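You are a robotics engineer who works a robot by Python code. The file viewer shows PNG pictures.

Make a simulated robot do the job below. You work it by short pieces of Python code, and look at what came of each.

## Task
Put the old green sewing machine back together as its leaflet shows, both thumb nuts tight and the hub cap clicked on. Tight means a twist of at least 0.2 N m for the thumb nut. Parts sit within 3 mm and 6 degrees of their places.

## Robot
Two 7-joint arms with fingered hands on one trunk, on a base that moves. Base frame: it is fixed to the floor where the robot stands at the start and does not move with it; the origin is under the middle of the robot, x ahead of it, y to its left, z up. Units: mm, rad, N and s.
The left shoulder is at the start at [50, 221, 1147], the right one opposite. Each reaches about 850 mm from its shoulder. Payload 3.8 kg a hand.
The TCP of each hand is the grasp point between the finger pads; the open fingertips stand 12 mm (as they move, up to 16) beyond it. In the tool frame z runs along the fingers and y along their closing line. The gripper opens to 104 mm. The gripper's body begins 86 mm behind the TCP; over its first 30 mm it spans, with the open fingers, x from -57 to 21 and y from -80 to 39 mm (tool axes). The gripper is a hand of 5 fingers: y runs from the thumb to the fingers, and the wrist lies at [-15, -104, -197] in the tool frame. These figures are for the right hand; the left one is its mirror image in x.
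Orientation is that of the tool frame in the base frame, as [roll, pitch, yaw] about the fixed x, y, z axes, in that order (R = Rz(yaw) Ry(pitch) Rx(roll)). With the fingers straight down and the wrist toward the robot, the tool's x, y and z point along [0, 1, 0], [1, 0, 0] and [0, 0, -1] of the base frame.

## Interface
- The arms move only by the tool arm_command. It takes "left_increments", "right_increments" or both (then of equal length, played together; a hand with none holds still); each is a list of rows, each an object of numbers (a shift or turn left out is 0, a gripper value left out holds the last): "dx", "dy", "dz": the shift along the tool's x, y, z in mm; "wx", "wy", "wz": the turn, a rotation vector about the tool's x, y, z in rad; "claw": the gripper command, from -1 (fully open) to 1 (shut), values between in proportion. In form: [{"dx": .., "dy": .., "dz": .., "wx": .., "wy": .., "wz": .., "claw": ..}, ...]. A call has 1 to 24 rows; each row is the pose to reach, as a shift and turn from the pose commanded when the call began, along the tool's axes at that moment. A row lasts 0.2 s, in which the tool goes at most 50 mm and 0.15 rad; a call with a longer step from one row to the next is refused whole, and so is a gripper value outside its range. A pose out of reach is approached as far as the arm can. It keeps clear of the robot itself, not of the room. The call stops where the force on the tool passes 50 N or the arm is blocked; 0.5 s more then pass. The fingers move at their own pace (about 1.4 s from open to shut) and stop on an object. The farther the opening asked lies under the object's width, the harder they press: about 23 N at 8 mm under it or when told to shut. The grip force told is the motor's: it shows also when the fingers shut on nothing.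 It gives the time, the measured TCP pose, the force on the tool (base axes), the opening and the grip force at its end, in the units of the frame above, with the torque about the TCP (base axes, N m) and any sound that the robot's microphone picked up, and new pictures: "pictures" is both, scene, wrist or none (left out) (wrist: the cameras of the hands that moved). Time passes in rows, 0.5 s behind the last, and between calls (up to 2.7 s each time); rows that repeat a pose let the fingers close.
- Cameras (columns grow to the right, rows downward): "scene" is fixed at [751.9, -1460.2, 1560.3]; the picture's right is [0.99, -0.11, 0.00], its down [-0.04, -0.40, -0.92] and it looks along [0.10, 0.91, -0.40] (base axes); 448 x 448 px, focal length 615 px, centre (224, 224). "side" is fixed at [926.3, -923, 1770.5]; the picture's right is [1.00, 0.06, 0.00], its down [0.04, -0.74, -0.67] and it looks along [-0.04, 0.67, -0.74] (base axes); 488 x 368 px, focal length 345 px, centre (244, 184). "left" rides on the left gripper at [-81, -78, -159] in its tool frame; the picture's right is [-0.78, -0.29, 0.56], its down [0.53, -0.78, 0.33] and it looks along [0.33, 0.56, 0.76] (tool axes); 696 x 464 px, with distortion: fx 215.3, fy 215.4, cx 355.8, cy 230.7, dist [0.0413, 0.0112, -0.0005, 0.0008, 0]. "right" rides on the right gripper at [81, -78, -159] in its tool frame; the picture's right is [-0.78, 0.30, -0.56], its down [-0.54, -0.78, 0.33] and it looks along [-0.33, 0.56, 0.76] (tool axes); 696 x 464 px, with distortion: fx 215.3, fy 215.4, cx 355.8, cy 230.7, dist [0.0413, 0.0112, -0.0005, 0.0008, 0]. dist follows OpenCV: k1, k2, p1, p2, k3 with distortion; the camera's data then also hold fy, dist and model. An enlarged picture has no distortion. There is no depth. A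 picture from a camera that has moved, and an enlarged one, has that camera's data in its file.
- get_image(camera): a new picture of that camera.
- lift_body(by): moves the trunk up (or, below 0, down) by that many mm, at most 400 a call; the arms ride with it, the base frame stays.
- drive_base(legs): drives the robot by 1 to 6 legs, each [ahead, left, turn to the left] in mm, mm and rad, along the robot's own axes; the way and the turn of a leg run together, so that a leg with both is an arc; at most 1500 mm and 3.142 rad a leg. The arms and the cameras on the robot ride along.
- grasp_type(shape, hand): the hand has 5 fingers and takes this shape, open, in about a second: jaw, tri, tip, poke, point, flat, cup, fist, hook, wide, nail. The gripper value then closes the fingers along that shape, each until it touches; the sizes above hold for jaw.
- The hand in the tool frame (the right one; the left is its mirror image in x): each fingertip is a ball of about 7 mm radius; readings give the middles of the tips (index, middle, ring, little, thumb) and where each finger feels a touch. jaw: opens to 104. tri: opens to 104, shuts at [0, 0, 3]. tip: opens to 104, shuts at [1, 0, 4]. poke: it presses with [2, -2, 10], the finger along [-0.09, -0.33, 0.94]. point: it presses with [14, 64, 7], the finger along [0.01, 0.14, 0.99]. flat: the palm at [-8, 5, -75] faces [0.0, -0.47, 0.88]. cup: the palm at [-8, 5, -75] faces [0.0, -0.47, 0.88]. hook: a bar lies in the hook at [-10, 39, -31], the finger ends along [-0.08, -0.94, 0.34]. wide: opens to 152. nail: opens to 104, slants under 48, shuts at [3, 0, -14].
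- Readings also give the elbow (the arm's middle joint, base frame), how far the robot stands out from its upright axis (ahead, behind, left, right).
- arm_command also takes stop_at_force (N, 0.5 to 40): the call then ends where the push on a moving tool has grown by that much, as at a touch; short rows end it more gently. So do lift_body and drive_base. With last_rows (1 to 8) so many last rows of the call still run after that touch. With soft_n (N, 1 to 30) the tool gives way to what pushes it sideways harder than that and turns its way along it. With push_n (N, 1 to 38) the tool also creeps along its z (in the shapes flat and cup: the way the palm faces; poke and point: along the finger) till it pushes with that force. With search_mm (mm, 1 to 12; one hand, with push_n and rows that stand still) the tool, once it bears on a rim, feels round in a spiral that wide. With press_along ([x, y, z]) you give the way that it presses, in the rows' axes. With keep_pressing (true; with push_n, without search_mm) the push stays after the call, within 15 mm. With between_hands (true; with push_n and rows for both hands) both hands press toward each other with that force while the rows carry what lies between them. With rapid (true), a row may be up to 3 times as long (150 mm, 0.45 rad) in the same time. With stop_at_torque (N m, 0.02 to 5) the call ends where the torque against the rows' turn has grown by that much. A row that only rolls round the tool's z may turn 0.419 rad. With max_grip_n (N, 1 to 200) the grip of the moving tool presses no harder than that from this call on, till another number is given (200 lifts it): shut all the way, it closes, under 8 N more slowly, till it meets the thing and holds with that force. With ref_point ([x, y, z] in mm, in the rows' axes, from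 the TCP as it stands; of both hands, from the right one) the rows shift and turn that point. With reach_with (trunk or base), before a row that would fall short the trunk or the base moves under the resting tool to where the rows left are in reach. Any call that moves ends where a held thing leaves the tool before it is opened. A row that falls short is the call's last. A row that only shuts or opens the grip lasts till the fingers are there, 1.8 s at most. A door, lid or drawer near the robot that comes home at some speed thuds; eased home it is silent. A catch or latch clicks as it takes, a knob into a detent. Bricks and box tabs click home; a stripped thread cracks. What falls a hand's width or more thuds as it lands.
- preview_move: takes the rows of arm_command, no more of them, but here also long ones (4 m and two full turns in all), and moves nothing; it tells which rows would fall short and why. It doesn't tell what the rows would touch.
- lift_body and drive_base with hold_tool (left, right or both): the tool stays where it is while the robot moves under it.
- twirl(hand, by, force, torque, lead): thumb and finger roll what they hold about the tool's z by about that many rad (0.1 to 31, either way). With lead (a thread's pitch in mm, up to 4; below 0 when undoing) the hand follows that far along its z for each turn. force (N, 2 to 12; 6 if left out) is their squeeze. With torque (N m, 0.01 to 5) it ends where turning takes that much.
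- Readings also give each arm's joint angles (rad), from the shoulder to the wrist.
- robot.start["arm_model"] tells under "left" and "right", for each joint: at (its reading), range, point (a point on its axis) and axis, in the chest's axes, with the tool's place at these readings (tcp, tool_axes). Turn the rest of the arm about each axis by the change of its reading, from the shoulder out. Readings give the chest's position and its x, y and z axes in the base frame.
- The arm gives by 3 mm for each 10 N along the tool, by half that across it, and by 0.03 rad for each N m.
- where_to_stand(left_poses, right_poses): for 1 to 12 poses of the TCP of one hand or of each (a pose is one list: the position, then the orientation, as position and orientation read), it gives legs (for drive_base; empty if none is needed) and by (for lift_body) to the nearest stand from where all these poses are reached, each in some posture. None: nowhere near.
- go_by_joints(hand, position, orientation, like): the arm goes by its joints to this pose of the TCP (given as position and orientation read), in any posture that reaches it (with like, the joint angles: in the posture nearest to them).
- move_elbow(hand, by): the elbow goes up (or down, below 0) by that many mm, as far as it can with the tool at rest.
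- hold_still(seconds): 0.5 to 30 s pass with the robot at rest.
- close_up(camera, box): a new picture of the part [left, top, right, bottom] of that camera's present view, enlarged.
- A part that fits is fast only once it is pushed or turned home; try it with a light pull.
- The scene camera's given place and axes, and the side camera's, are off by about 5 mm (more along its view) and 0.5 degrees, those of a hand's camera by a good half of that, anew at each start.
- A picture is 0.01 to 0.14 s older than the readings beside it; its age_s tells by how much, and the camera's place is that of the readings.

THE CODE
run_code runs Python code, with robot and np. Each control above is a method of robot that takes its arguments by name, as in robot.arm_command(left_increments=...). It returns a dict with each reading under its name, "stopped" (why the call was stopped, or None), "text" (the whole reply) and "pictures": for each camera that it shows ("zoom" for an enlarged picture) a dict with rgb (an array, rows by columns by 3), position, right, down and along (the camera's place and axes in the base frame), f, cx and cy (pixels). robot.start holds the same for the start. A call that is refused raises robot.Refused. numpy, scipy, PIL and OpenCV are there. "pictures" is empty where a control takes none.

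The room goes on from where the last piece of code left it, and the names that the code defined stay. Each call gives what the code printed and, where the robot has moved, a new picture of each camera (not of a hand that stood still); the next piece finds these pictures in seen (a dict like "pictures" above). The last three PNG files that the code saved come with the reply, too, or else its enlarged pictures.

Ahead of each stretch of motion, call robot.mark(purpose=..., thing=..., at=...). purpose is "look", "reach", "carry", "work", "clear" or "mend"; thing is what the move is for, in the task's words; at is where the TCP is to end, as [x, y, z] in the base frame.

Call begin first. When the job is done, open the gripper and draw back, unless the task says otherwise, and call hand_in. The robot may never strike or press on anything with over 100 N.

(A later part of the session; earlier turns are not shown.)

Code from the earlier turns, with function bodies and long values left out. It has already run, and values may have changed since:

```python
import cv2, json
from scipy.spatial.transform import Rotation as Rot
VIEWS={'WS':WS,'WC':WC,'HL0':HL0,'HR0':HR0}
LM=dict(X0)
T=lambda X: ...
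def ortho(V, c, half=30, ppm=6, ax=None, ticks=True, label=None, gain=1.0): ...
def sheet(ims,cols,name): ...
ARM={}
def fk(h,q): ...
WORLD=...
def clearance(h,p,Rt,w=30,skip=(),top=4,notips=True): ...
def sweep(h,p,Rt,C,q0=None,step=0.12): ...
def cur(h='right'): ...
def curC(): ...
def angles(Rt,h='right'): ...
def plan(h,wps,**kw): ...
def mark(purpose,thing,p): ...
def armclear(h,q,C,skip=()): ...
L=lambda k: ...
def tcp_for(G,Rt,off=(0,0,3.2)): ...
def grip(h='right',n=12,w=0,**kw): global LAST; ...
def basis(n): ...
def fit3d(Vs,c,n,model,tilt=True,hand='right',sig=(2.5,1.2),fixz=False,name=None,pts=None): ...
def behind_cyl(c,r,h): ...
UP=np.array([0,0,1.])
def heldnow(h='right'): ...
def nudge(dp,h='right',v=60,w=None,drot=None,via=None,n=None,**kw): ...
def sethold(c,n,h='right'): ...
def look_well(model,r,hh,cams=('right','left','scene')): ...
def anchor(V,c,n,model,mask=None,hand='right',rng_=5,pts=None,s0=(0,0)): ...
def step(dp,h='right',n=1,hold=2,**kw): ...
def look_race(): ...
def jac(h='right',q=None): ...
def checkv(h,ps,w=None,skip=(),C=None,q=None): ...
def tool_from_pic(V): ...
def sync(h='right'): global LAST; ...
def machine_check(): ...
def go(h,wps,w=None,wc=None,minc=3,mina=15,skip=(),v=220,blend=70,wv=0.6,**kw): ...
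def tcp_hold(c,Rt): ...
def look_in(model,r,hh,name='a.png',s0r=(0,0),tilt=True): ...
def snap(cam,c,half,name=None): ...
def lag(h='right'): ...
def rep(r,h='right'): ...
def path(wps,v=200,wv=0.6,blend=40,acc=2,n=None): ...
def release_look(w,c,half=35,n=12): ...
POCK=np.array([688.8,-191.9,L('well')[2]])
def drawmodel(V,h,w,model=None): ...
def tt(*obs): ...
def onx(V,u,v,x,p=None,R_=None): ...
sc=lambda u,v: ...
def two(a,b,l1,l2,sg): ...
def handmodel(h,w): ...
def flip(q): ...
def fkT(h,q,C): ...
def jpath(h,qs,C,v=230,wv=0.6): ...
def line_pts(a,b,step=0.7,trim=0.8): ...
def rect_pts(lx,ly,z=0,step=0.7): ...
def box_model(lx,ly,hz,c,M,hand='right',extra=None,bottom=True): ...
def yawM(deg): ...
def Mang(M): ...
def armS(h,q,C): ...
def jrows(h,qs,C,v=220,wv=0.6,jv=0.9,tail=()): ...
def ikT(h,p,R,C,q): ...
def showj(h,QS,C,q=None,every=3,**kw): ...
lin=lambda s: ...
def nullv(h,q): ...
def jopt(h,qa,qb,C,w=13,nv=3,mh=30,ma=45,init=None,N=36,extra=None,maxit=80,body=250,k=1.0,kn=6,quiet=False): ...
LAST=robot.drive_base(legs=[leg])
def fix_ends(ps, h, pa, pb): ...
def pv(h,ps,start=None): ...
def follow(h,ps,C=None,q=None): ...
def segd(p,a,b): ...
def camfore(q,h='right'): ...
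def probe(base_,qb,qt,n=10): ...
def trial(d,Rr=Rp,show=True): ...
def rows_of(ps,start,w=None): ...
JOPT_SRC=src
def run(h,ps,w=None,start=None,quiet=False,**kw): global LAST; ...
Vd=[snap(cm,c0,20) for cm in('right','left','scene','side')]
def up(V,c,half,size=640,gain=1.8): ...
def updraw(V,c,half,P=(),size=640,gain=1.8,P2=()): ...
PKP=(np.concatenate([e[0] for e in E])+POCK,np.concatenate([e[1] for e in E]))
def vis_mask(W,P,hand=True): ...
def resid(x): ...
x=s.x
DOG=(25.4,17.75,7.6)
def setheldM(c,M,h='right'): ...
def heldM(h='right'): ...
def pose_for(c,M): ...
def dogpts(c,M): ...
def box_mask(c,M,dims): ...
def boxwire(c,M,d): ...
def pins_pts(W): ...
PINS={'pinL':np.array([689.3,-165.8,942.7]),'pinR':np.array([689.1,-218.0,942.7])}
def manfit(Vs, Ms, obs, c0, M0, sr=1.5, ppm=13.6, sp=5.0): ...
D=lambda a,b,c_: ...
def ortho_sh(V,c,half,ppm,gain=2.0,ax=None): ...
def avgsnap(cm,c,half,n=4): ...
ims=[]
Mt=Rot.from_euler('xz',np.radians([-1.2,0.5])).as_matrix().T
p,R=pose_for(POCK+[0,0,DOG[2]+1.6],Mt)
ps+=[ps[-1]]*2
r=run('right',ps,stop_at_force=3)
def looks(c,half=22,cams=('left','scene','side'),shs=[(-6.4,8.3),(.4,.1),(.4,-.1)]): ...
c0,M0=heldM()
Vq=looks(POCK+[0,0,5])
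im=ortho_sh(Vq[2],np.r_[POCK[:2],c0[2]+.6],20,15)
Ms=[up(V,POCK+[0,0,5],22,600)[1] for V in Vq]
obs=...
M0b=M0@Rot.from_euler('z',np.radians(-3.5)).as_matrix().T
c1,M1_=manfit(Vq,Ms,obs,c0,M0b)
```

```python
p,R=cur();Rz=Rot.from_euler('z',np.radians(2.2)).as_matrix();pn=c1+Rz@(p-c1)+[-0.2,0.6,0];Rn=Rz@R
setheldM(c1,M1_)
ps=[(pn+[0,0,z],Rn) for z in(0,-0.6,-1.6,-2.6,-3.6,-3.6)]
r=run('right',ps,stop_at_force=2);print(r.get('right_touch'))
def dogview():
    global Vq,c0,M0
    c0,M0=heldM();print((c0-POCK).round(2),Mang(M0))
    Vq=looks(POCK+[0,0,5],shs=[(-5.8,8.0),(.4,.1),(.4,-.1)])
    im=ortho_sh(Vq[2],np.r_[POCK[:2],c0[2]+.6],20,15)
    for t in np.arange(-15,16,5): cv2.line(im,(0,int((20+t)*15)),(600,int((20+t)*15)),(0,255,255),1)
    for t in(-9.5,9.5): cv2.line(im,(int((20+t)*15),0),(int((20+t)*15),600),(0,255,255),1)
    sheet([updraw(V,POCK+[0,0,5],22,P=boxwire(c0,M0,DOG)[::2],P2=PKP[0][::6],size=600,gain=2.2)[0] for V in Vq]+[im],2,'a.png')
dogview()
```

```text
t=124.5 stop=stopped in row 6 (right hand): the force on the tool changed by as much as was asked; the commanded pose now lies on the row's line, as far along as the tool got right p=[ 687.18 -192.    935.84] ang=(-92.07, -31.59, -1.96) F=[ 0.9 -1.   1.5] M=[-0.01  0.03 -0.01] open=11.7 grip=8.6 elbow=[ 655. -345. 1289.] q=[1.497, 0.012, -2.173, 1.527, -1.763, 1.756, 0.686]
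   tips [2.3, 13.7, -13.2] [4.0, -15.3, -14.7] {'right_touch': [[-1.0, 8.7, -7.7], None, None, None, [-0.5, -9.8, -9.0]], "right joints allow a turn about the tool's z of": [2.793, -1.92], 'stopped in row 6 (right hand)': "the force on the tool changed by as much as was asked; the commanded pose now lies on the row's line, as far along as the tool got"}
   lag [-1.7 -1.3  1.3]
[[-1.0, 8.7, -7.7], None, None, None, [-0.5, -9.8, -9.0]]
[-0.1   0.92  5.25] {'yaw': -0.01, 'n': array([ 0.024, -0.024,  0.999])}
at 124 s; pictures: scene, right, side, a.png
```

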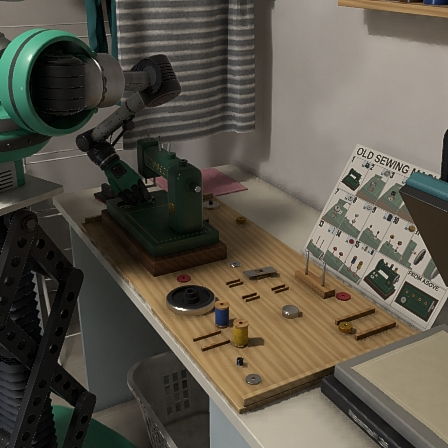

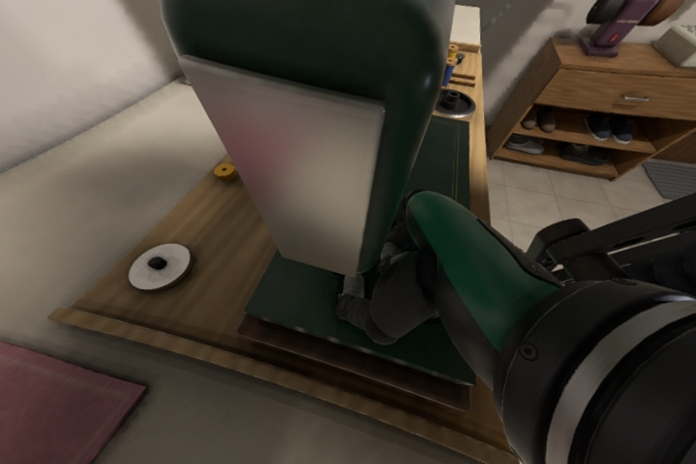

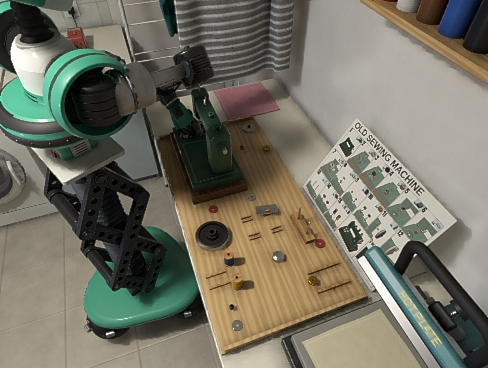

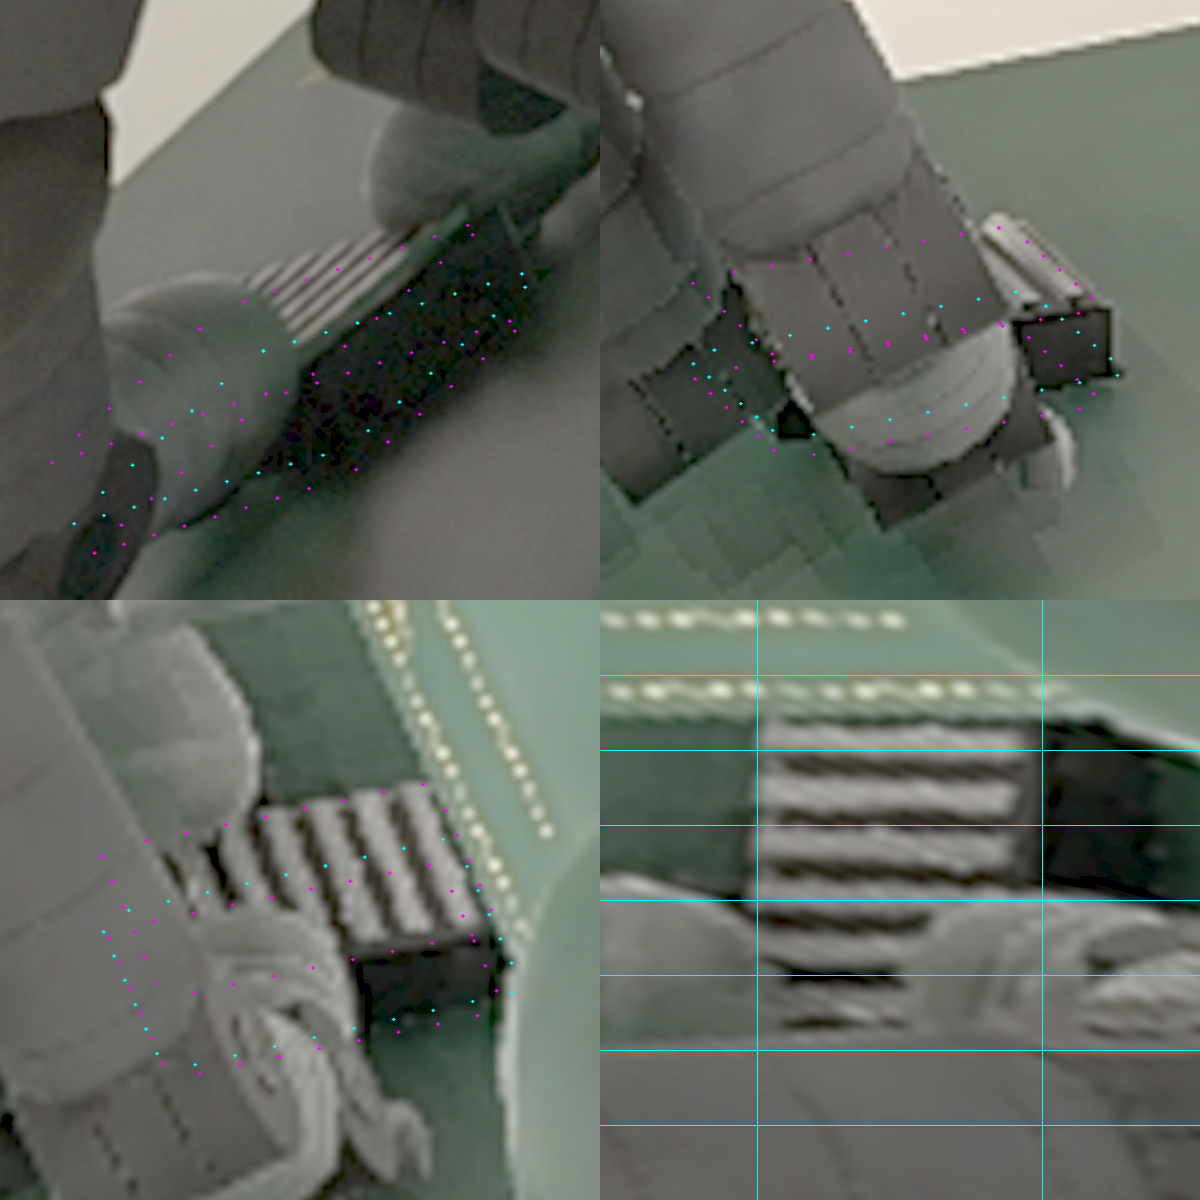

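```python
mark('clear','feed dog',cur()[0]+[-60,0,30])
grip(w=22,n=9)
Vq=looks(POCK+[0,0,3]);cs=POCK+[0,0,1.3]
sheet([updraw(V,POCK+[0,0,5],22,P2=PKP[0][::6],size=600,gain=2.2)[0] for V in Vq],2,'a.png')
```

```text
t=125.8 stop=None right p=[ 687.18 -191.77  935.74] ang=(-92.08, -31.6, -1.96) F=[0.2 1.  1.1] M=[-0.03  0.03  0.  ] open=23.4 grip=0.1 elbow=[ 655. -345. 1289.] q=[1.497, 0.012, -2.173, 1.525, -1.763, 1.756, 0.686]
   tips [2.0, 18.9, -13.9] [3.2, -20.5, -13.4] {'right_mean force': [-0.09, 0.01, 0.94], 'right_touch': [[-3.5, 22.9, -7.9], None, None, None, None], "right joints allow a turn about the tool's z of": [2.793, -1.92]}
   lag [-1.6 -1.8  1.6]
at 126 s; pictures: scene, right, side, a.png
```

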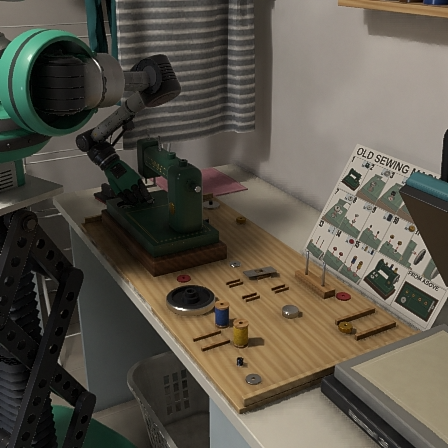

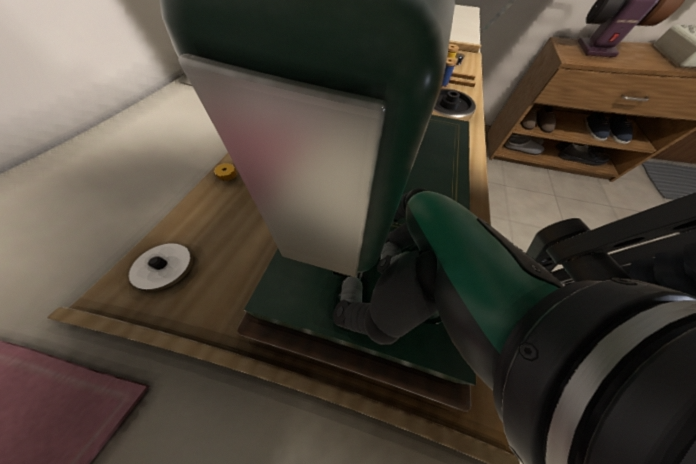

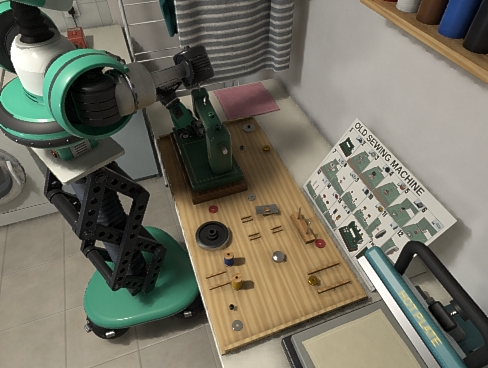

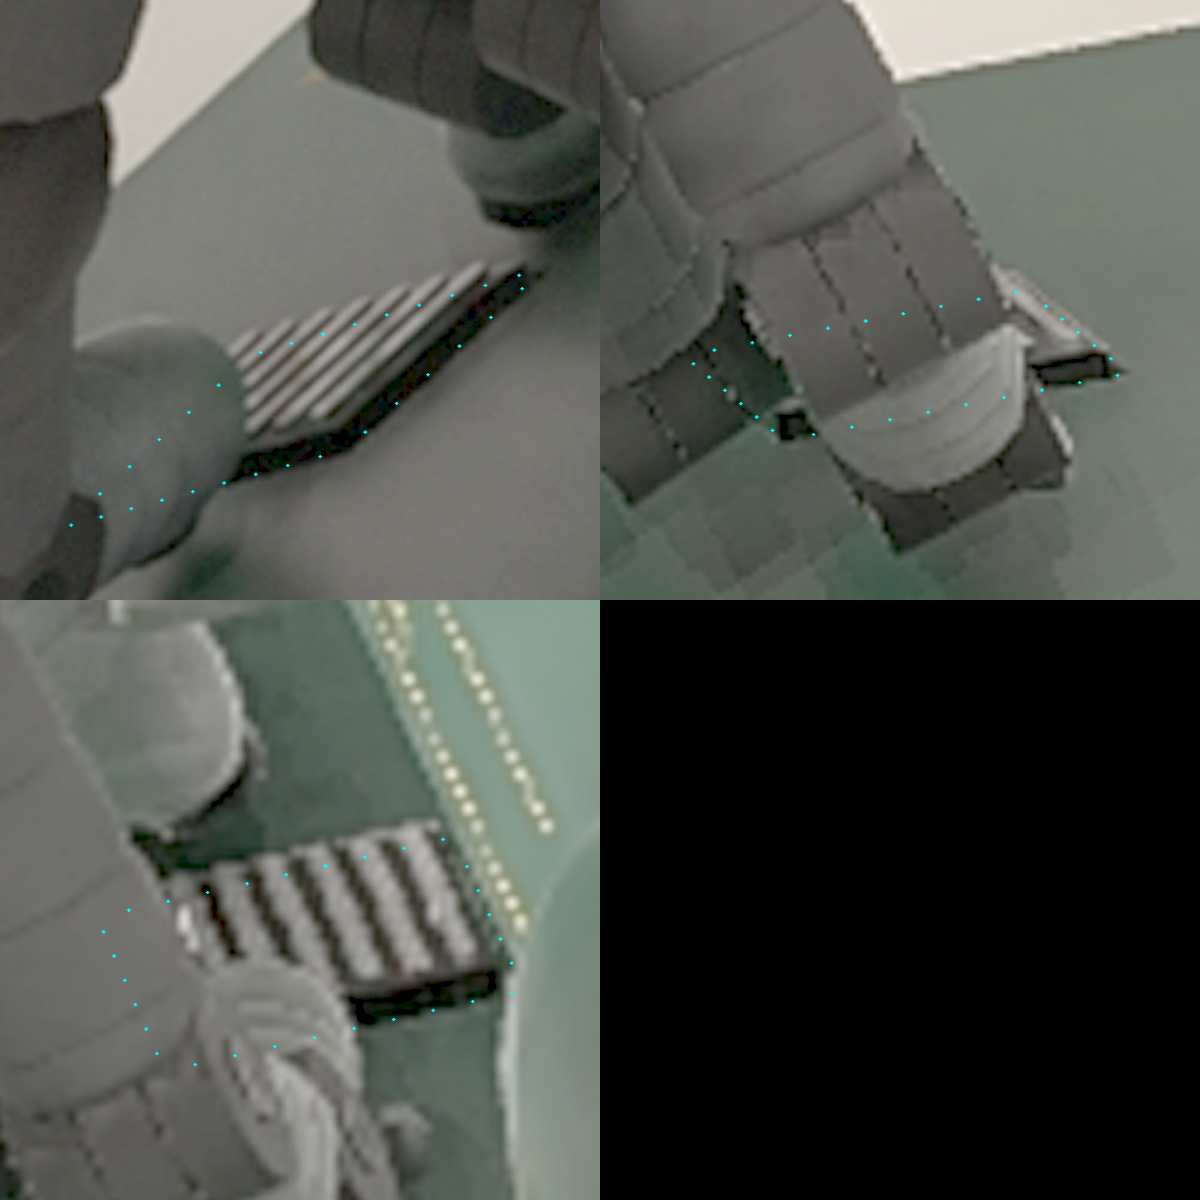

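```python
print([k for k in VIEWS]);print({k:T(v).round(1) for k,v in LM.items() if 'plate' in k})
H1,H2=L('plateH1'),L('plateH2');pc=(H1+H2)/2
Vs=[avgsnap(cm,pc,45) for cm in('scene','side')]
def plateM(yaw,roll,pitch): return (Rot.from_euler('z',np.radians(yaw))*Rot.from_euler('y',np.radians(-pitch))*Rot.from_euler('x',np.radians(roll))).as_matrix().T
Mp=plateM(-14.6,-14,4)
def circ(c,r,n=24): a=np.linspace(0,2*np.pi,n,endpoint=False);return np.c_[c[0]+r*np.cos(a),c[1]+r*np.sin(a),np.full(n,c[2])],np.c_[-np.sin(a),np.cos(a),0*a]
PL=(70,40,3);PW=(19.5,27);PH=26.0
def plate_extra():
    E=rect_pts(PW[0],PW[1])[0];c1_=circ((PH,0,0),2.35,16);c2_=circ((-PH,0,0),2.35,16)
    return np.concatenate([e[0] for e in E]+[c1_[0],c2_[0]]),np.concatenate([e[1] for e in E]+[c1_[1],c2_[1]])
c1,Mp1,ims=fit3d(Vs,pc,Mp,None,pts=box_model(*PL,pc,Mp,hand=None,extra=plate_extra()))
print(pc,c1,Mang(Mp1),Mp1.round(3))
def platewire(c,M): return np.r_[boxwire(c,M,PL),plate_extra()[0][::2]@M+c]
sheet([updraw(V,pc,48,P=platewire(c1,Mp1),size=690)[0] for V in Vs]+[updraw(V,pc,48,size=690)[0] for V in Vs],2,'a.png')
```

```text
['WS', 'WC', 'HL0', 'HR0', 'HR1', 'HL1', 'HR2', 'HL2', 'HR3', 'HR4', 'HR5', 'HR6', 'HR7', 'R8b1', 'R8b2', 'R8s1', 'R8s2', 'R8cov', 'R8spA', 'R8nutA', 'R9b1', 'R9s1', 'R9s2', 'R9cov', 'R9spA', 'HVr', 'HVl', 'HVc', 'HVs']
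{'plateH1': array([ 768.6, -579.3,  881.3]), 'plateH2': array([ 818.7, -592.4,  884.9])}
[ 793.66602219 -585.85280292  883.09455655] [ 793.14609037 -586.73683385  883.5476814 ] {'yaw': -13.72, 'n': array([-0.002,  0.223,  0.975])} [[ 0.97  -0.237  0.056]
 [ 0.243  0.946 -0.215]
 [-0.002  0.223  0.975]]
at 126 s; pictures: a.png
```

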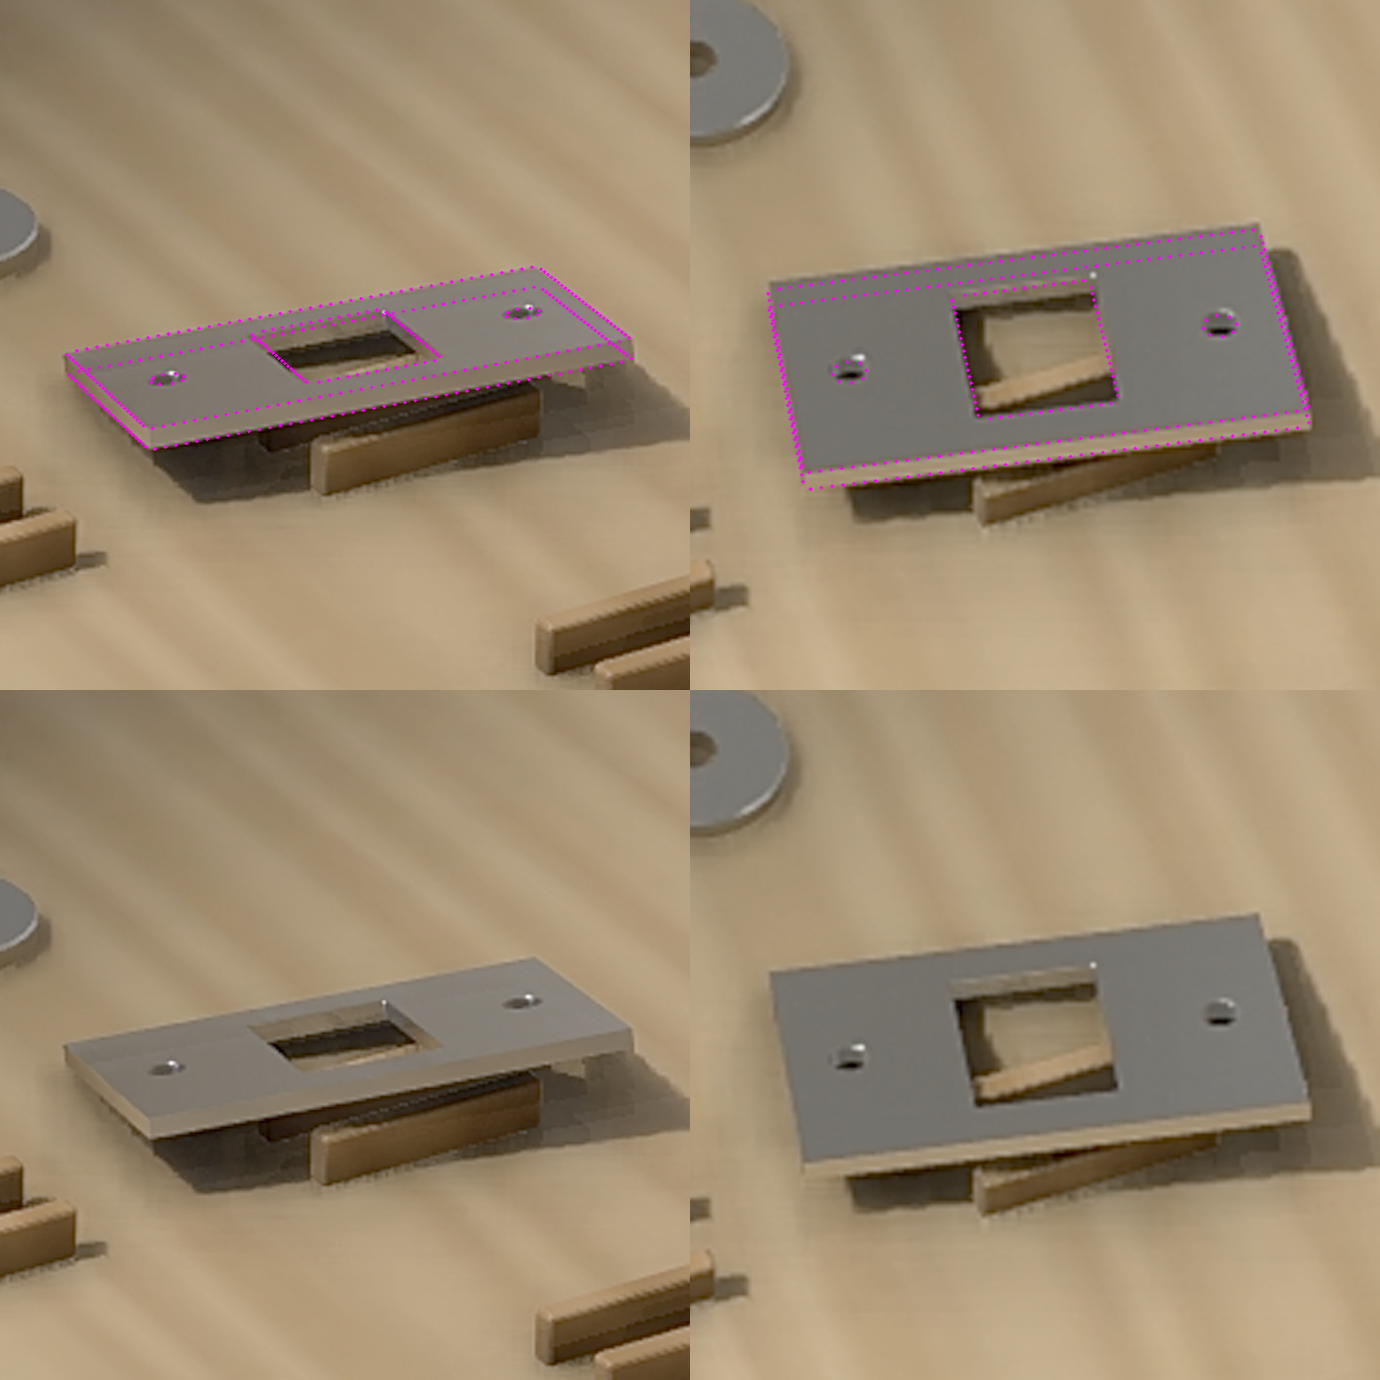

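```python
plc,plM=c1.copy(),Mp1.copy()
G=plc+np.array([0,-13,-1.5])@plM
ang=Mang(plM);pitch=np.degrees(np.arcsin(plM[0,2]))
def R_from(y,tilt,h='right'):
    y=np.array(y,float)/np.linalg.norm(y);x=np.cross(y,[0,0,-1.]);x/=np.linalg.norm(x);z=np.cross(x,y);R=np.array([x,y,z]).T
    return R@Rot.from_rotvec([0,(-1 if h=='right' else 1)*np.radians(tilt),0]).as_matrix()
Rpl=R_from(plM[0],-30);PINW=(0.4,-0.5,3.3);pl_t=tcp_for(G,Rpl,PINW);print(G,pl_t,angles(Rpl))
del WORLD['plate'];WORLD['rail4']=([778,-607,860],[814,-588,881],0)
print(clearance('right',pl_t,Rpl,82,top=6))
Hm={'c':Rpl.T@(plc-pl_t),'M':plM@Rpl}
def plate_place(al,dz=0):
    a=np.radians(al);M=np.array([[0,-1,0],[np.cos(a),0,-np.sin(a)],[np.sin(a),0,np.cos(a)]])
    hc=(PINS['pinL']+PINS['pinR'])/2;c=hc+[0,0,20*np.sin(a)+dz]+3*M[2];return c,M
for al in(8,11,14):
    c,M=plate_place(al,max(0,9.6-1.5-33*np.sin(np.radians(al))));R=M.T@Hm['M'];p=c-R@Hm['c'];print(al,p.round(1),angles(R),clearance('right',p,R,68,top=5),clearance('right',p,R,80,top=3))
C=curC()
for o in sweep('right',pl_t,Rpl,C)[::2]: print(o)
```

```text
[ 789.98480493 -599.36495056  884.88444719] [ 789.85080331 -601.38729966  887.56626517] (-13.72, -30.0, 3.23)
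[('tips/rail3', -2.5), ('thumb/rail3', 12.1), ('little/rail1', 15.3), ('tips/rail4', 17.1), ('thumb/board', 20.3), ('index/holder', 20.4)]
8 [ 674.3 -192.4  954.8] (-90.0, -34.45, 0.0) [('tips/pinL', 10.1), ('tips/pinR', 10.8), ('cam/towel', 11.0), ('thumb/head', 15.1), ('little/bed', 15.5)] [('cam/towel', 11.0), ('tips/pinL', 14.8), ('thumb/head', 15.3)]
11 [ 674.7 -192.4  954.9] (-90.0, -31.45, 0.0) [('cam/towel', 7.8), ('tips/pinL', 10.0), ('tips/pinR', 10.7), ('thumb/head', 12.0), ('index/bed', 16.7)] [('cam/towel', 7.8), ('thumb/head', 12.3), ('tips/pinL', 14.7)]
14 [ 675.  -192.4  955. ] (-90.0, -28.45, 0.0) [('cam/towel', 7.4), ('thumb/head', 8.9), ('tips/pinL', 9.9), ('tips/pinR', 10.6), ('index/head', 14.7)] [('cam/towel', 7.4), ('thumb/head', 9.3), ('tips/pinL', 14.6)]
(0.02, (97, 'blue'), array([ 1.64,  0.44,  2.54,  1.83, -0.65, -1.3 , -1.95]), array([ 694., -506., 1320.]))
(0.09, (97, 'blue'), array([ 1.54,  0.32,  2.47,  1.83, -0.55, -1.38, -1.84]), array([ 693., -473., 1295.]))
(0.17, (90, 'pillar'), array([ 1.44,  0.2 ,  2.4 ,  1.83, -0.45, -1.45, -1.72]), array([ 685., -443., 1268.]))
(0.25, (62, 'pillar'), array([ 1.34,  0.1 ,  2.32,  1.83, -0.34, -1.5 , -1.59]), array([ 673., -418., 1240.]))
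(0.34, (35, 'pillar'), array([ 1.23,  0.01,  2.23,  1.83, -0.24, -1.53, -1.47]), array([ 655., -399., 1211.]))
(0.33, (12, 'pillar'), array([ 1.11, -0.07,  2.13,  1.83, -0.13, -1.56, -1.35]), array([ 634., -384., 1183.]))
(0.26, (4, 'pillar'), array([ 0.99, -0.14,  2.02,  1.83, -0.02, -1.57, -1.22]), array([ 610., -376., 1155.]))
(0.21, (18, 'pillar'), array([ 0.86, -0.19,  1.91,  1.83,  0.09, -1.56, -1.1 ]), array([ 584., -372., 1130.]))
(0.17, (39, 'pillar'), array([ 0.73, -0.23,  1.79,  1.83,  0.19, -1.55, -0.98]), array([ 556., -374., 1107.]))
(0.15, (61, 'pillar'), array([ 0.6 , -0.25,  1.67,  1.83,  0.29, -1.52, -0.87]), array([ 527., -381., 1086.]))
(0.14, (72, 'bed'), array([ 0.46, -0.26,  1.55,  1.83,  0.39, -1.48, -0.75]), array([ 498., -393., 1069.]))
(0.16, (73, 'bed'), array([ 0.32, -0.25,  1.43,  1.83,  0.49, -1.43, -0.64]), array([ 469., -410., 1054.]))
(0.18, (84, 'bed'), array([ 0.19, -0.22,  1.3 ,  1.83,  0.57, -1.36, -0.54]), array([ 441., -431., 1044.]))
(0.23, (95, 'wheelhub'), array([ 0.05, -0.17,  1.19,  1.83,  0.66, -1.29, -0.43]), array([ 414., -457., 1038.]))
(0.29, (95, 'wheelhub'), array([-0.07, -0.11,  1.07,  1.83,  0.74, -1.21, -0.33]), array([ 389., -486., 1036.]))
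(0.37, (96, 'blue'), array([-0.2 , -0.04,  0.96,  1.83,  0.82, -1.12, -0.23]), array([ 367., -519., 1039.]))
(0.46, (96, 'blue'), array([-0.32,  0.06,  0.87,  1.83,  0.89, -1.01, -0.13]), array([ 350., -555., 1048.]))
(0.56, (96, 'blue'), array([-0.43,  0.16,  0.78,  1.83,  0.95, -0.91, -0.02]), array([ 337., -591., 1062.]))
(0.62, (96, 'blue'), array([-0.53,  0.27,  0.69,  1.83,  1.  , -0.79,  0.08]), array([ 330., -628., 1081.]))
(0.52, (97, 'blue'), array([-0.63,  0.4 ,  0.62,  1.83,  1.05, -0.67,  0.19]), array([ 330., -663., 1105.]))
(0.42, (97, 'blue'), array([-0.73,  0.52,  0.56,  1.83,  1.07, -0.55,  0.3 ]), array([ 335., -694., 1131.]))
(0.33, (97, 'blue'), array([-0.82,  0.65,  0.52,  1.83,  1.07, -0.44,  0.44]), array([ 346., -720., 1159.]))
(0.25, (97, 'blue'), array([-0.9 ,  0.76,  0.48,  1.83,  1.03, -0.33,  0.59]), array([ 360., -740., 1185.]))
(0.18, (97, 'blue'), array([-0.97,  0.85,  0.46,  1.83,  0.95, -0.26,  0.76]), array([ 374., -753., 1205.]))
(0.13, (97, 'blue'), array([-1.02,  0.92,  0.45,  1.83,  0.83, -0.2 ,  0.95]), array([ 385., -760., 1220.]))
(0.09, (97, 'blue'), array([-1.06,  0.97,  0.45,  1.83,  0.69, -0.17,  1.13]), array([ 394., -764., 1231.]))
(0.06, (97, 'blue'), array([-1.09,  1.  ,  0.45,  1.83,  0.54, -0.15,  1.31]), array([ 400., -767., 1239.]))
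(0.04, (97, 'blue'), array([-1.11,  1.03,  0.45,  1.83,  0.39, -0.14,  1.49]), array([ 406., -769., 1245.]))
(0.01, (97, 'blue'), array([-1.14,  1.06,  0.45,  1.83,  0.24, -0.13,  1.67]), array([ 411., -770., 1250.]))
at 126 s; pictures: none, as the robot has not moved
```

```python
cc=np.array([745,-590,880.])
Vs=[avgsnap(cm,cc,25) for cm in('scene','side')]
w1=boxwire(np.array([721,-589.5,881.]),np.eye(3),(36,3,8.3));w2=boxwire(np.array([721,-605.5,881.]),np.eye(3),(36,3,8.3))
U=[updraw(V,cc,25,P=np.r_[w1,w2],P2=boxwire(plc,plM,PL),size=690) for V in Vs]
sheet([u[0] for u in U],2,'a.png')
print(ARM['right']['lim'].T[:,6])
for o in sweep('right',pl_t,Rpl,C,q0=[1.0,1.0,-1.7,1.7,0.2,-0.8,2.4])[::2]: print(o)
```

```text
[-3.00197  3.00197]
at 126 s; pictures: a.png
```

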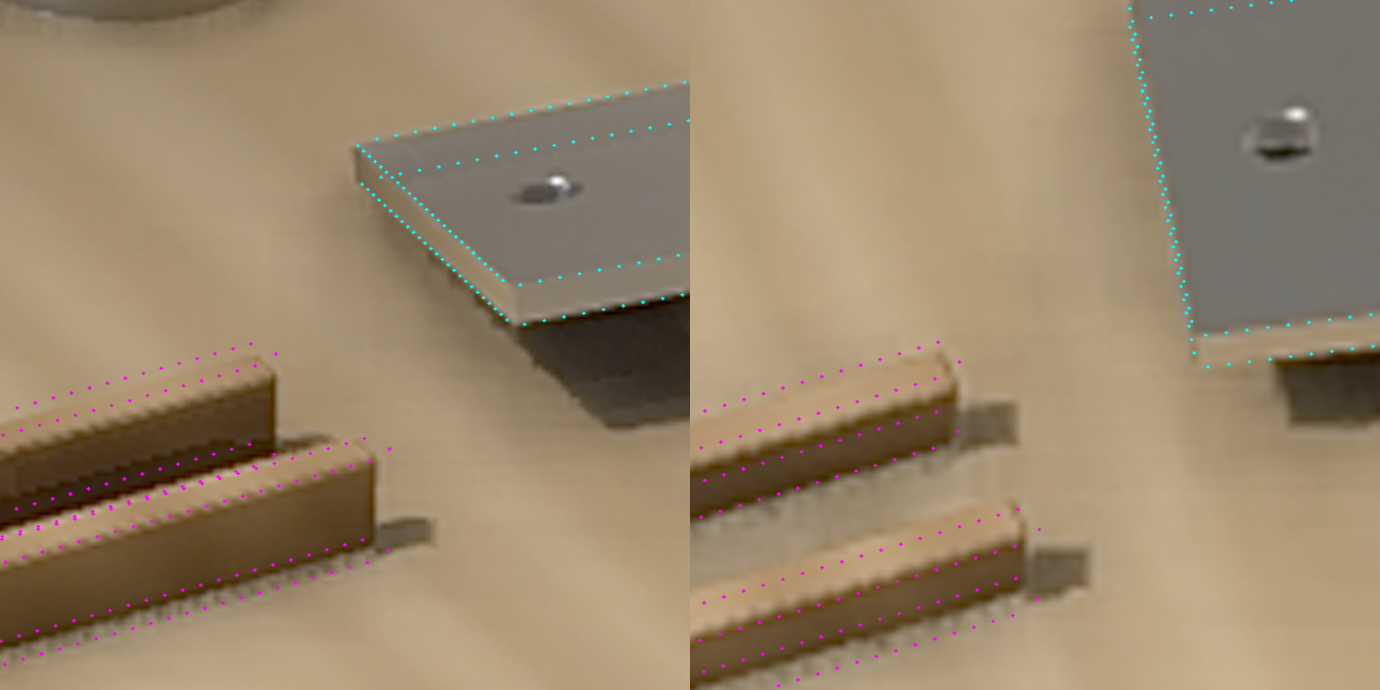

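```python
def allik(h,p,R,C,n=120,seed=0,mm=0.08,ma=25):
    rg=np.random.default_rng(seed);lim=ARM[h]['lim'];out=[]
    for i in range(n):
        q,ok=ikT(h,p,R,C,rg.uniform(lim[:,0]+.1,lim[:,1]-.1))
        if not ok: continue
        for qq in(q,flip(q)):
            m=np.minimum(qq-lim[:,0],lim[:,1]-qq).min()
            if m>mm and all(np.abs(qq-o[0]).max()>0.22 for o in out) and np.linalg.norm(fkT(h,qq,C)[0]-p)<3 and armclear(h,qq,C)[0]>ma: out.append((qq,m))
    return out
def showik(h,p,R,C,qref=None,top=12,**kw):
    qref=np.array(LAST[h+'_joint angles']) if qref is None else qref;o=allik(h,p,R,C,**kw);o.sort(key=lambda x:np.linalg.norm(x[0]-qref))
    for q,m in o[:top]: print(q.round(2),'m',round(m,2),'d',np.linalg.norm(q-qref).round(2),armclear(h,q,C),(C[0]+C[1]@fk(h,q)[2][3]).round())
    return [x[0] for x in o]
sols=showik('right',pl_t,Rpl,C,top=25,n=200)
```

```text
[ 0.04 -0.17  1.17  1.83 -2.47  1.28  2.72] m 0.23 d 4.28 (95, 'wheelhub') [ 411. -460. 1037.]
[ 0.37 -0.25  1.47  1.83 -2.69  1.44  2.46] m 0.15 d 4.33 (72, 'bed') [ 479. -404. 1059.]
[ 1.09  1.73 -2.11  1.83  2.09  0.36  0.19] m 0.45 d 4.5 (97, 'blue') [ 501. -764. 1325.]
[ 0.72  1.71 -1.78  1.83  2.08  0.4   0.26] m 0.69 d 4.52 (97, 'blue') [ 514. -759. 1333.]
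[ 0.43  1.7  -1.52  1.83  2.07  0.44  0.3 ] m 0.69 d 4.59 (97, 'blue') [ 522. -755. 1338.]
[ 0.72  1.71 -1.78  1.83 -1.07 -0.4  -2.88] m 0.12 d 4.65 (97, 'blue') [ 514. -759. 1333.]
[ 0.43  1.7  -1.52  1.83 -1.07 -0.44 -2.84] m 0.16 d 4.71 (97, 'blue') [ 522. -755. 1338.]
[-0.03  1.72 -1.11  1.83  2.06  0.49  0.36] m 0.69 d 4.78 (97, 'blue') [ 537. -748. 1346.]
[-0.03  1.72 -1.11  1.83 -1.08 -0.49 -2.78] m 0.23 d 4.89 (97, 'blue') [ 537. -748. 1346.]
[-1.01  0.91  0.45  1.83  0.84 -0.21  0.93] m 0.14 d 4.98 (97, 'blue') [ 384. -759. 1219.]
[-0.42  1.77 -0.78  1.83  2.07  0.56  0.44] m 0.69 d 5.0 (97, 'blue') [ 555. -737. 1355.]
[-1.01  0.91  0.45  1.83 -2.3   0.21 -2.21] m 0.14 d 5.02 (97, 'blue') [ 384. -759. 1219.]
[-0.93  0.81  0.47  1.83  1.   -0.3   0.67] m 0.22 d 5.05 (97, 'blue') [ 367. -746. 1195.]
[-0.93  0.81  0.47  1.83 -2.14  0.3  -2.47] m 0.22 d 5.09 (97, 'blue') [ 367. -746. 1195.]
[-0.8   0.62  0.53  1.83  1.08 -0.46  0.4 ] m 0.35 d 5.11 (97, 'blue') [ 343. -715. 1152.]
[-0.42  1.77 -0.78  1.83 -1.07 -0.56 -2.7 ] m 0.3 d 5.11 (97, 'blue') [ 555. -737. 1355.]
[-0.8   0.62  0.53  1.83 -2.07  0.46 -2.74] m 0.26 d 5.15 (97, 'blue') [ 343. -715. 1152.]
[-0.59  0.34  0.65  1.83  1.03 -0.72  0.14] m 0.56 d 5.18 (97, 'blue') [ 329. -648. 1094.]
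[-0.79  1.9  -0.53  1.83  2.1   0.68  0.56] m 0.37 d 5.26 (97, 'blue') [ 587. -712. 1366.]
[-0.29  0.04  0.88  1.83  0.87 -1.04 -0.15] m 0.44 d 5.3 (96, 'blue') [ 353. -547. 1046.]
[-0.79  1.9  -0.53  1.83 -1.05 -0.68 -2.59] m 0.37 d 5.36 (97, 'blue') [ 587. -712. 1366.]
[ 0.04 -0.17  1.17  1.83  0.67 -1.28 -0.42] m 0.23 d 5.46 (95, 'wheelhub') [ 411. -460. 1037.]
[ 0.37 -0.25  1.47  1.83  0.45 -1.44 -0.68] m 0.15 d 5.63 (72, 'bed') [ 479. -404. 1059.]
[ 0.61 -0.25  1.68  1.83  0.29 -1.52 -0.87] m 0.15 d 5.76 (59, 'pillar') [ 529. -381. 1087.]
[ 1.36  0.12  2.34  1.83 -0.37 -1.49 -1.63] m 0.23 d 6.19 (69, 'pillar') [ 676. -424. 1247.]
at 126 s; pictures: none, as the robot has not moved
```

```python
p0,R0=cur();q0=np.array(LAST['right_joint angles'])
pre=[(p0+[-1,0,4],R0),(p0+[-12,0,8],R0),(p0+[-32,0,16],R0)]
qs_=follow('right',pre)[-1];pl_h=pl_t+[0,0,30]
res_={}
for nm_,seed in(('short1',[0.72,1.71,-1.78,1.83,-1.07,-0.4,-2.88]),('short2',[0.2,1.7,-1.3,1.83,-1.07,-0.47,-2.8]),('long',[1.09,1.73,-2.11,1.83,2.09,0.36,0.19]),('long2',[1.5,1.73,-2.4,1.83,2.09,0.36,0.19])):
    qb,ok=ikT('right',pl_h,Rpl,C,seed);print(nm_,qb.round(2),ok)
    for k,lift in enumerate((0,0.5)):
        init=[qs_+(qb-qs_)*s+np.array([lift,0,0,0,0,0,0])*np.sin(np.pi*s) for s in(.2,.4,.6,.8)]
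        Q=jopt('right',qs_,qb,C,w=60,init=init,mh=35,k=1.5,kn=4,N=40);ps,Qs=jrows('right',Q,C);F=follow('right',ps,q=qs_)
        print('   rows',len(ps),'end',F[-1].round(2),'dev',np.abs(F-Qs).max().round(2),'len',round(sum(np.linalg.norm(b[0]-a[0]) for a,b in zip(ps,ps[1:]))));res_[nm_,k]=Q
```

```text
short1 [ 0.73  1.8  -1.74  1.91 -1.   -0.35 -2.95] True
cost 102.5 hand [ -3  -1  11  22  28  28  30  24  24  48  70 113 140 164 180 183 166 128
  78  31  25  39 100 135 150 135  98  43 -18 -10  46  63  38  43  42  42
  30  23  27  30] arm 50.0 body 226.0
   rows 129 end [ 2.97 -0.4  -2.57  2.51 -2.86  0.39  2.43] dev 5.38 len 2529
cost 101.2 hand [ -3   1   7  14  18   7  -5 -19 -12 -24  16  64  88  66  39  30  22  36
  72  67  44  35  39  53  69  53  39  32  32  36  41  47  54  55  45  35
  37  47  43  30] arm 30.0 body 274.0
   rows 54 end [ 0.77  1.8  -1.77  1.91 -1.   -0.35 -2.96] dev 1.08 len 1220
short2 [ 0.2   1.8  -1.3   1.91 -1.05 -0.44 -2.81] True
cost 5.39 hand [-3  0  9 18 19 23 26 27 27 30 33 35 42 40 36 35 36 35 43 49 55 47 44 43
 40 35 35 36 37 35 39 48 54 54 57 61 50 47 42 30] arm 73.0 body 263.0
   rows 53 end [ 2.02  2.22 -2.57  1.91 -2.27  0.25 -2.19] dev 1.82 len 820
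cost 3.54 hand [-3 19 16 18 17 15 19 28 27 29 33 38 48 56 59 64 59 55 55 55 55 54 54 56
 50 48 50 51 55 55 55 52 50 46 39 35 36 35 34 30] arm 45.0 body 290.0
   rows 46 end [ 0.29  1.8  -1.37  1.91 -1.04 -0.43 -2.83] dev 0.09 len 902
long [ 1.09  1.83 -2.03  1.91  2.21  0.29  0.05] True
cost 8.59 hand [-3  9 15 24 35 43 44 40 40 57 47 35 35 42 40 40 35 35 46 33 37 42 51 50
 39 34 36 47 61 66 67 55 42 36 35 38 43 50 44 30] arm 65.0 body 261.0
   rows 106 end [ 1.34  1.87 -2.23  1.91 -0.81 -0.23  3.  ] dev 3.2 len 1289
cost 3.07 hand [-3  4 12 14 12 16 21 23 26 30 34 35 38 40 37 36 35 36 43 40 35 35 41 49
 48 43 39 37 37 35 35 36 40 46 39 41 45 59 49 30] arm 56.0 body 288.0
   rows 52 end [ 0.78  1.8  -1.78  1.91  2.14  0.34  0.17] dev 0.35 len 858
long2 [ 1.34  1.87 -2.23  1.91  2.33  0.23 -0.14] True
cost 113.1 hand [ -3  -7   0  27  50  64  72  73  71  63  49  -1 -18 -19  28  32  44  67
 102  92  60  54  54  47  45  30  39  28  35  65  80  87  66  49  42  36
  32  33  35  30] arm 45.0 body 196.0
   rows 84 end [ 1.25  1.85 -2.16  1.91  2.27  0.25 -0.06] dev 0.39 len 1957
cost 2.9 hand [-3  4 12 10 12 18 20 23 26 30 33 35 36 36 38 37 36 35 37 44 43 39 40 46
 46 41 39 38 35 35 41 45 56 59 61 64 65 51 43 30] arm 46.0 body 284.0
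   rows 53 end [ 1.    1.82 -1.96  1.91  2.19  0.3   0.09] dev 0.45 len 818
at 126 s; pictures: none, as the robot has not moved
```

```python
pre=[(p0+[-1,0,3],R0),(p0+[-6,0,7],R0),(p0+[-18,0,12],R0),(p0+[-36,0,20],R0)]
qs_=follow('right',pre)[-1];Q=res_['short2',1]
Q=jopt('right',qs_,Q[-1],C,w=52,init=Q[1:-1],mh=35,k=1.5,kn=4,N=44);print(Q.round(2));ps=showj('right',Q,C,every=3)
```

```text
cost 3.12 hand [ 2 21 17 18 18 18 24 27 33 40 38 35 35 35 35 41 41 41 44 38 35 37 40 41
 43 47 53 53 50 51 54 57 59 57 58 56 51 43 37 38 40 38 32 29] arm 46.0 body 287.0
[[ 1.52 -0.   -2.13  1.62 -1.72  1.81  0.77]
 [ 1.73  0.56 -1.55  1.96 -1.36  1.82  0.44]
 [ 1.46  1.03 -1.4   1.77 -1.3   1.48 -0.93]
 [ 0.88  1.26 -1.29  1.59 -0.71  0.82 -1.59]
 [ 0.46  1.55 -1.16  1.81 -0.64  0.07 -2.53]
 [ 0.2   1.8  -1.3   1.91 -1.05 -0.44 -2.81]]
0 [ 651. -192.  959.] [-93. -31.  -2.] [ 1.52  0.01 -2.12  1.63 -1.71  1.81  0.77] 0.0 
3 [ 643. -186. 1032.] [-100.  -21.   -9.] [ 1.64  0.18 -1.92  1.77 -1.54  1.82  0.76] 0.02 
6 [ 647. -187. 1145.] [-101.   -6.  -21.] [ 1.77  0.48 -1.66  1.94 -1.35  1.79  0.55] 0.05 
9 [ 679. -194. 1186.] [-91.   4. -33.] [ 1.76  0.71 -1.53  1.96 -1.32  1.73  0.11] 0.06 
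12 [ 722. -211. 1182.] [-77.   7. -44.] [ 1.67  0.88 -1.48  1.89 -1.34  1.63 -0.42] 0.06 
15 [ 762. -241. 1142.] [-64.   6. -58.] [ 1.51  1.03 -1.46  1.77 -1.28  1.46 -0.94] 0.06 
18 [ 784. -264. 1089.] [-71.   9. -76.] [ 1.27  1.15 -1.44  1.65 -1.03  1.2  -1.28] 0.07 
21 [ 814. -289. 1046.] [-152.   75.  -89.] [ 1.03  1.23 -1.41  1.59 -0.75  0.92 -1.51] 0.09 
24 [ 843. -339. 1008.] [  4. -93. -76.] [ 0.82  1.35 -1.36  1.63 -0.56  0.58 -1.88] 0.11 
27 [ 849. -379.  988.] [-12. -76. -57.] [ 0.71  1.44 -1.33  1.71 -0.54  0.33 -2.22] 0.13 
30 [ 846. -418.  972.] [-18. -65. -39.] [ 0.64  1.52 -1.32  1.79 -0.57  0.13 -2.49] 0.15 
32 [ 840. -449.  958.] [-19. -57. -27.] [ 0.53  1.58 -1.27  1.83 -0.67 -0.   -2.6 ] 0.11 FAIL
33 [ 836. -468.  950.] [-20. -53. -22.] [ 0.49  1.61 -1.27  1.85 -0.67 -0.07 -2.69] 0.1 
36 [ 816. -539.  927.] [-18. -40.  -6.] [ 0.43  1.71 -1.35  1.89 -0.85 -0.26 -2.82] 0.14 
39 [ 793. -595.  918.] [-14. -31.   2.] [ 0.39  1.79 -1.44  1.91 -1.02 -0.4  -2.85] 0.18 
42 [ 790. -601.  918.] [-14. -30.   3.] [ 0.39  1.8  -1.45  1.91 -1.04 -0.41 -2.85] 0.18
at 126 s; pictures: none, as the robot has not moved
```

```python
src=JOPT_SRC.replace("kn=6,quiet=False","kn=6,quiet=False,kd=0.6,km=4").replace("np.maximum(0.18-m[1:-1],0).ravel()*4]","np.maximum(0.18-m[1:-1],0).ravel()*km,kd*np.maximum(np.array([s[1][2,2] for s in o])+0.75,0)]")
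exec(src);JOPT_SRC=src
Q=res_['long',1];qb,_=ikT('right',pl_h,Rpl,C,[0.8,1.8,-1.8,1.91,2.14,0.34,0.17])
Q=jopt('right',qs_,qb,C,w=52,init=Q[1:-1],mh=35,k=1.5,kn=4,N=44);print(Q.round(2));ps=showj('right',Q,C,every=3)
```

```text
cost 3.06 hand [ 2  8 17 20 21 25 27 28 29 32 34 35 36 37 39 36 35 35 40 40 36 35 36 42
 48 47 48 41 37 35 35 35 35 35 36 40 44 39 37 38 45 57 43 29] arm 59.0 body 287.0
[[ 1.52 -0.   -2.13  1.62 -1.72  1.81  0.77]
 [ 1.69  0.51 -1.83  1.98 -1.41  1.44  0.54]
 [ 1.49  1.05 -1.57  1.91 -0.59  0.96  0.71]
 [ 1.33  1.46 -1.66  1.99 -0.05  0.61  0.92]
 [ 1.16  1.64 -1.82  1.96  0.97  0.3   0.57]
 [ 0.8   1.8  -1.8   1.91  2.15  0.34  0.17]]
0 [ 651. -192.  957.] [-92. -31.  -2.] [ 1.52  0.01 -2.12  1.63 -1.72  1.8   0.77] 0.0 
3 [ 647. -187.  986.] [-92. -20. -10.] [ 1.6   0.19 -2.01  1.79 -1.67  1.7   0.66] 0.01 
6 [ 629. -175. 1035.] [-99.  -4. -23.] [ 1.63  0.43 -1.84  1.95 -1.54  1.56  0.56] 0.05 
9 [ 614. -165. 1072.] [-117.   14.  -30.] [ 1.59  0.6  -1.69  1.99 -1.36  1.44  0.56] 0.09 
12 [ 613. -155. 1103.] [-139.   32.  -27.] [ 1.53  0.73 -1.58  1.98 -1.17  1.32  0.6 ] 0.12 
15 [ 627. -149. 1134.] [-158.   45.  -19.] [ 1.46  0.85 -1.5   1.95 -0.98  1.21  0.65] 0.14 
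18 [ 656. -152. 1159.] [-175.   53.   -8.] [ 1.4   0.96 -1.43  1.93 -0.81  1.09  0.71] 0.16 
21 [ 692. -168. 1174.] [169.  54.   6.] [ 1.33  1.08 -1.39  1.91 -0.64  0.97  0.79] 0.18 
24 [ 726. -199. 1172.] [153.  50.  18.] [ 1.25  1.21 -1.37  1.92 -0.48  0.86  0.88] 0.2 
27 [ 749. -237. 1155.] [135.  41.  30.] [ 1.17  1.35 -1.38  1.96 -0.32  0.74  0.96] 0.22 
30 [ 766. -274. 1131.] [113.  27.  39.] [ 1.07  1.47 -1.4   1.99 -0.09  0.61  0.96] 0.27 
33 [ 792. -310. 1104.] [86. 10. 43.] [ 0.98  1.55 -1.43  1.99  0.24  0.48  0.86] 0.31 
36 [ 816. -355. 1064.] [59. -6. 40.] [ 0.92  1.6  -1.48  1.98  0.63  0.38  0.7 ] 0.31 
39 [ 824. -409. 1016.] [ 37. -19.  31.] [ 0.89  1.64 -1.57  1.96  1.05  0.31  0.53] 0.26 
42 [ 817. -470.  973.] [ 18. -27.  20.] [ 0.87  1.69 -1.67  1.94  1.45  0.3   0.4 ] 0.17 
45 [ 805. -542.  939.] [ -0. -31.  10.] [ 0.84  1.75 -1.75  1.92  1.84  0.32  0.28] 0.07 
48 [ 792. -595.  919.] [-12. -30.   4.] [ 0.79  1.8  -1.78  1.91  2.11  0.34  0.18] 0.02 
51 [ 790. -601.  918.] [-14. -30.   3.] [ 0.78  1.8  -1.78  1.91  2.14  0.34  0.17] 0.02
at 126 s; pictures: none, as the robot has not moved
```

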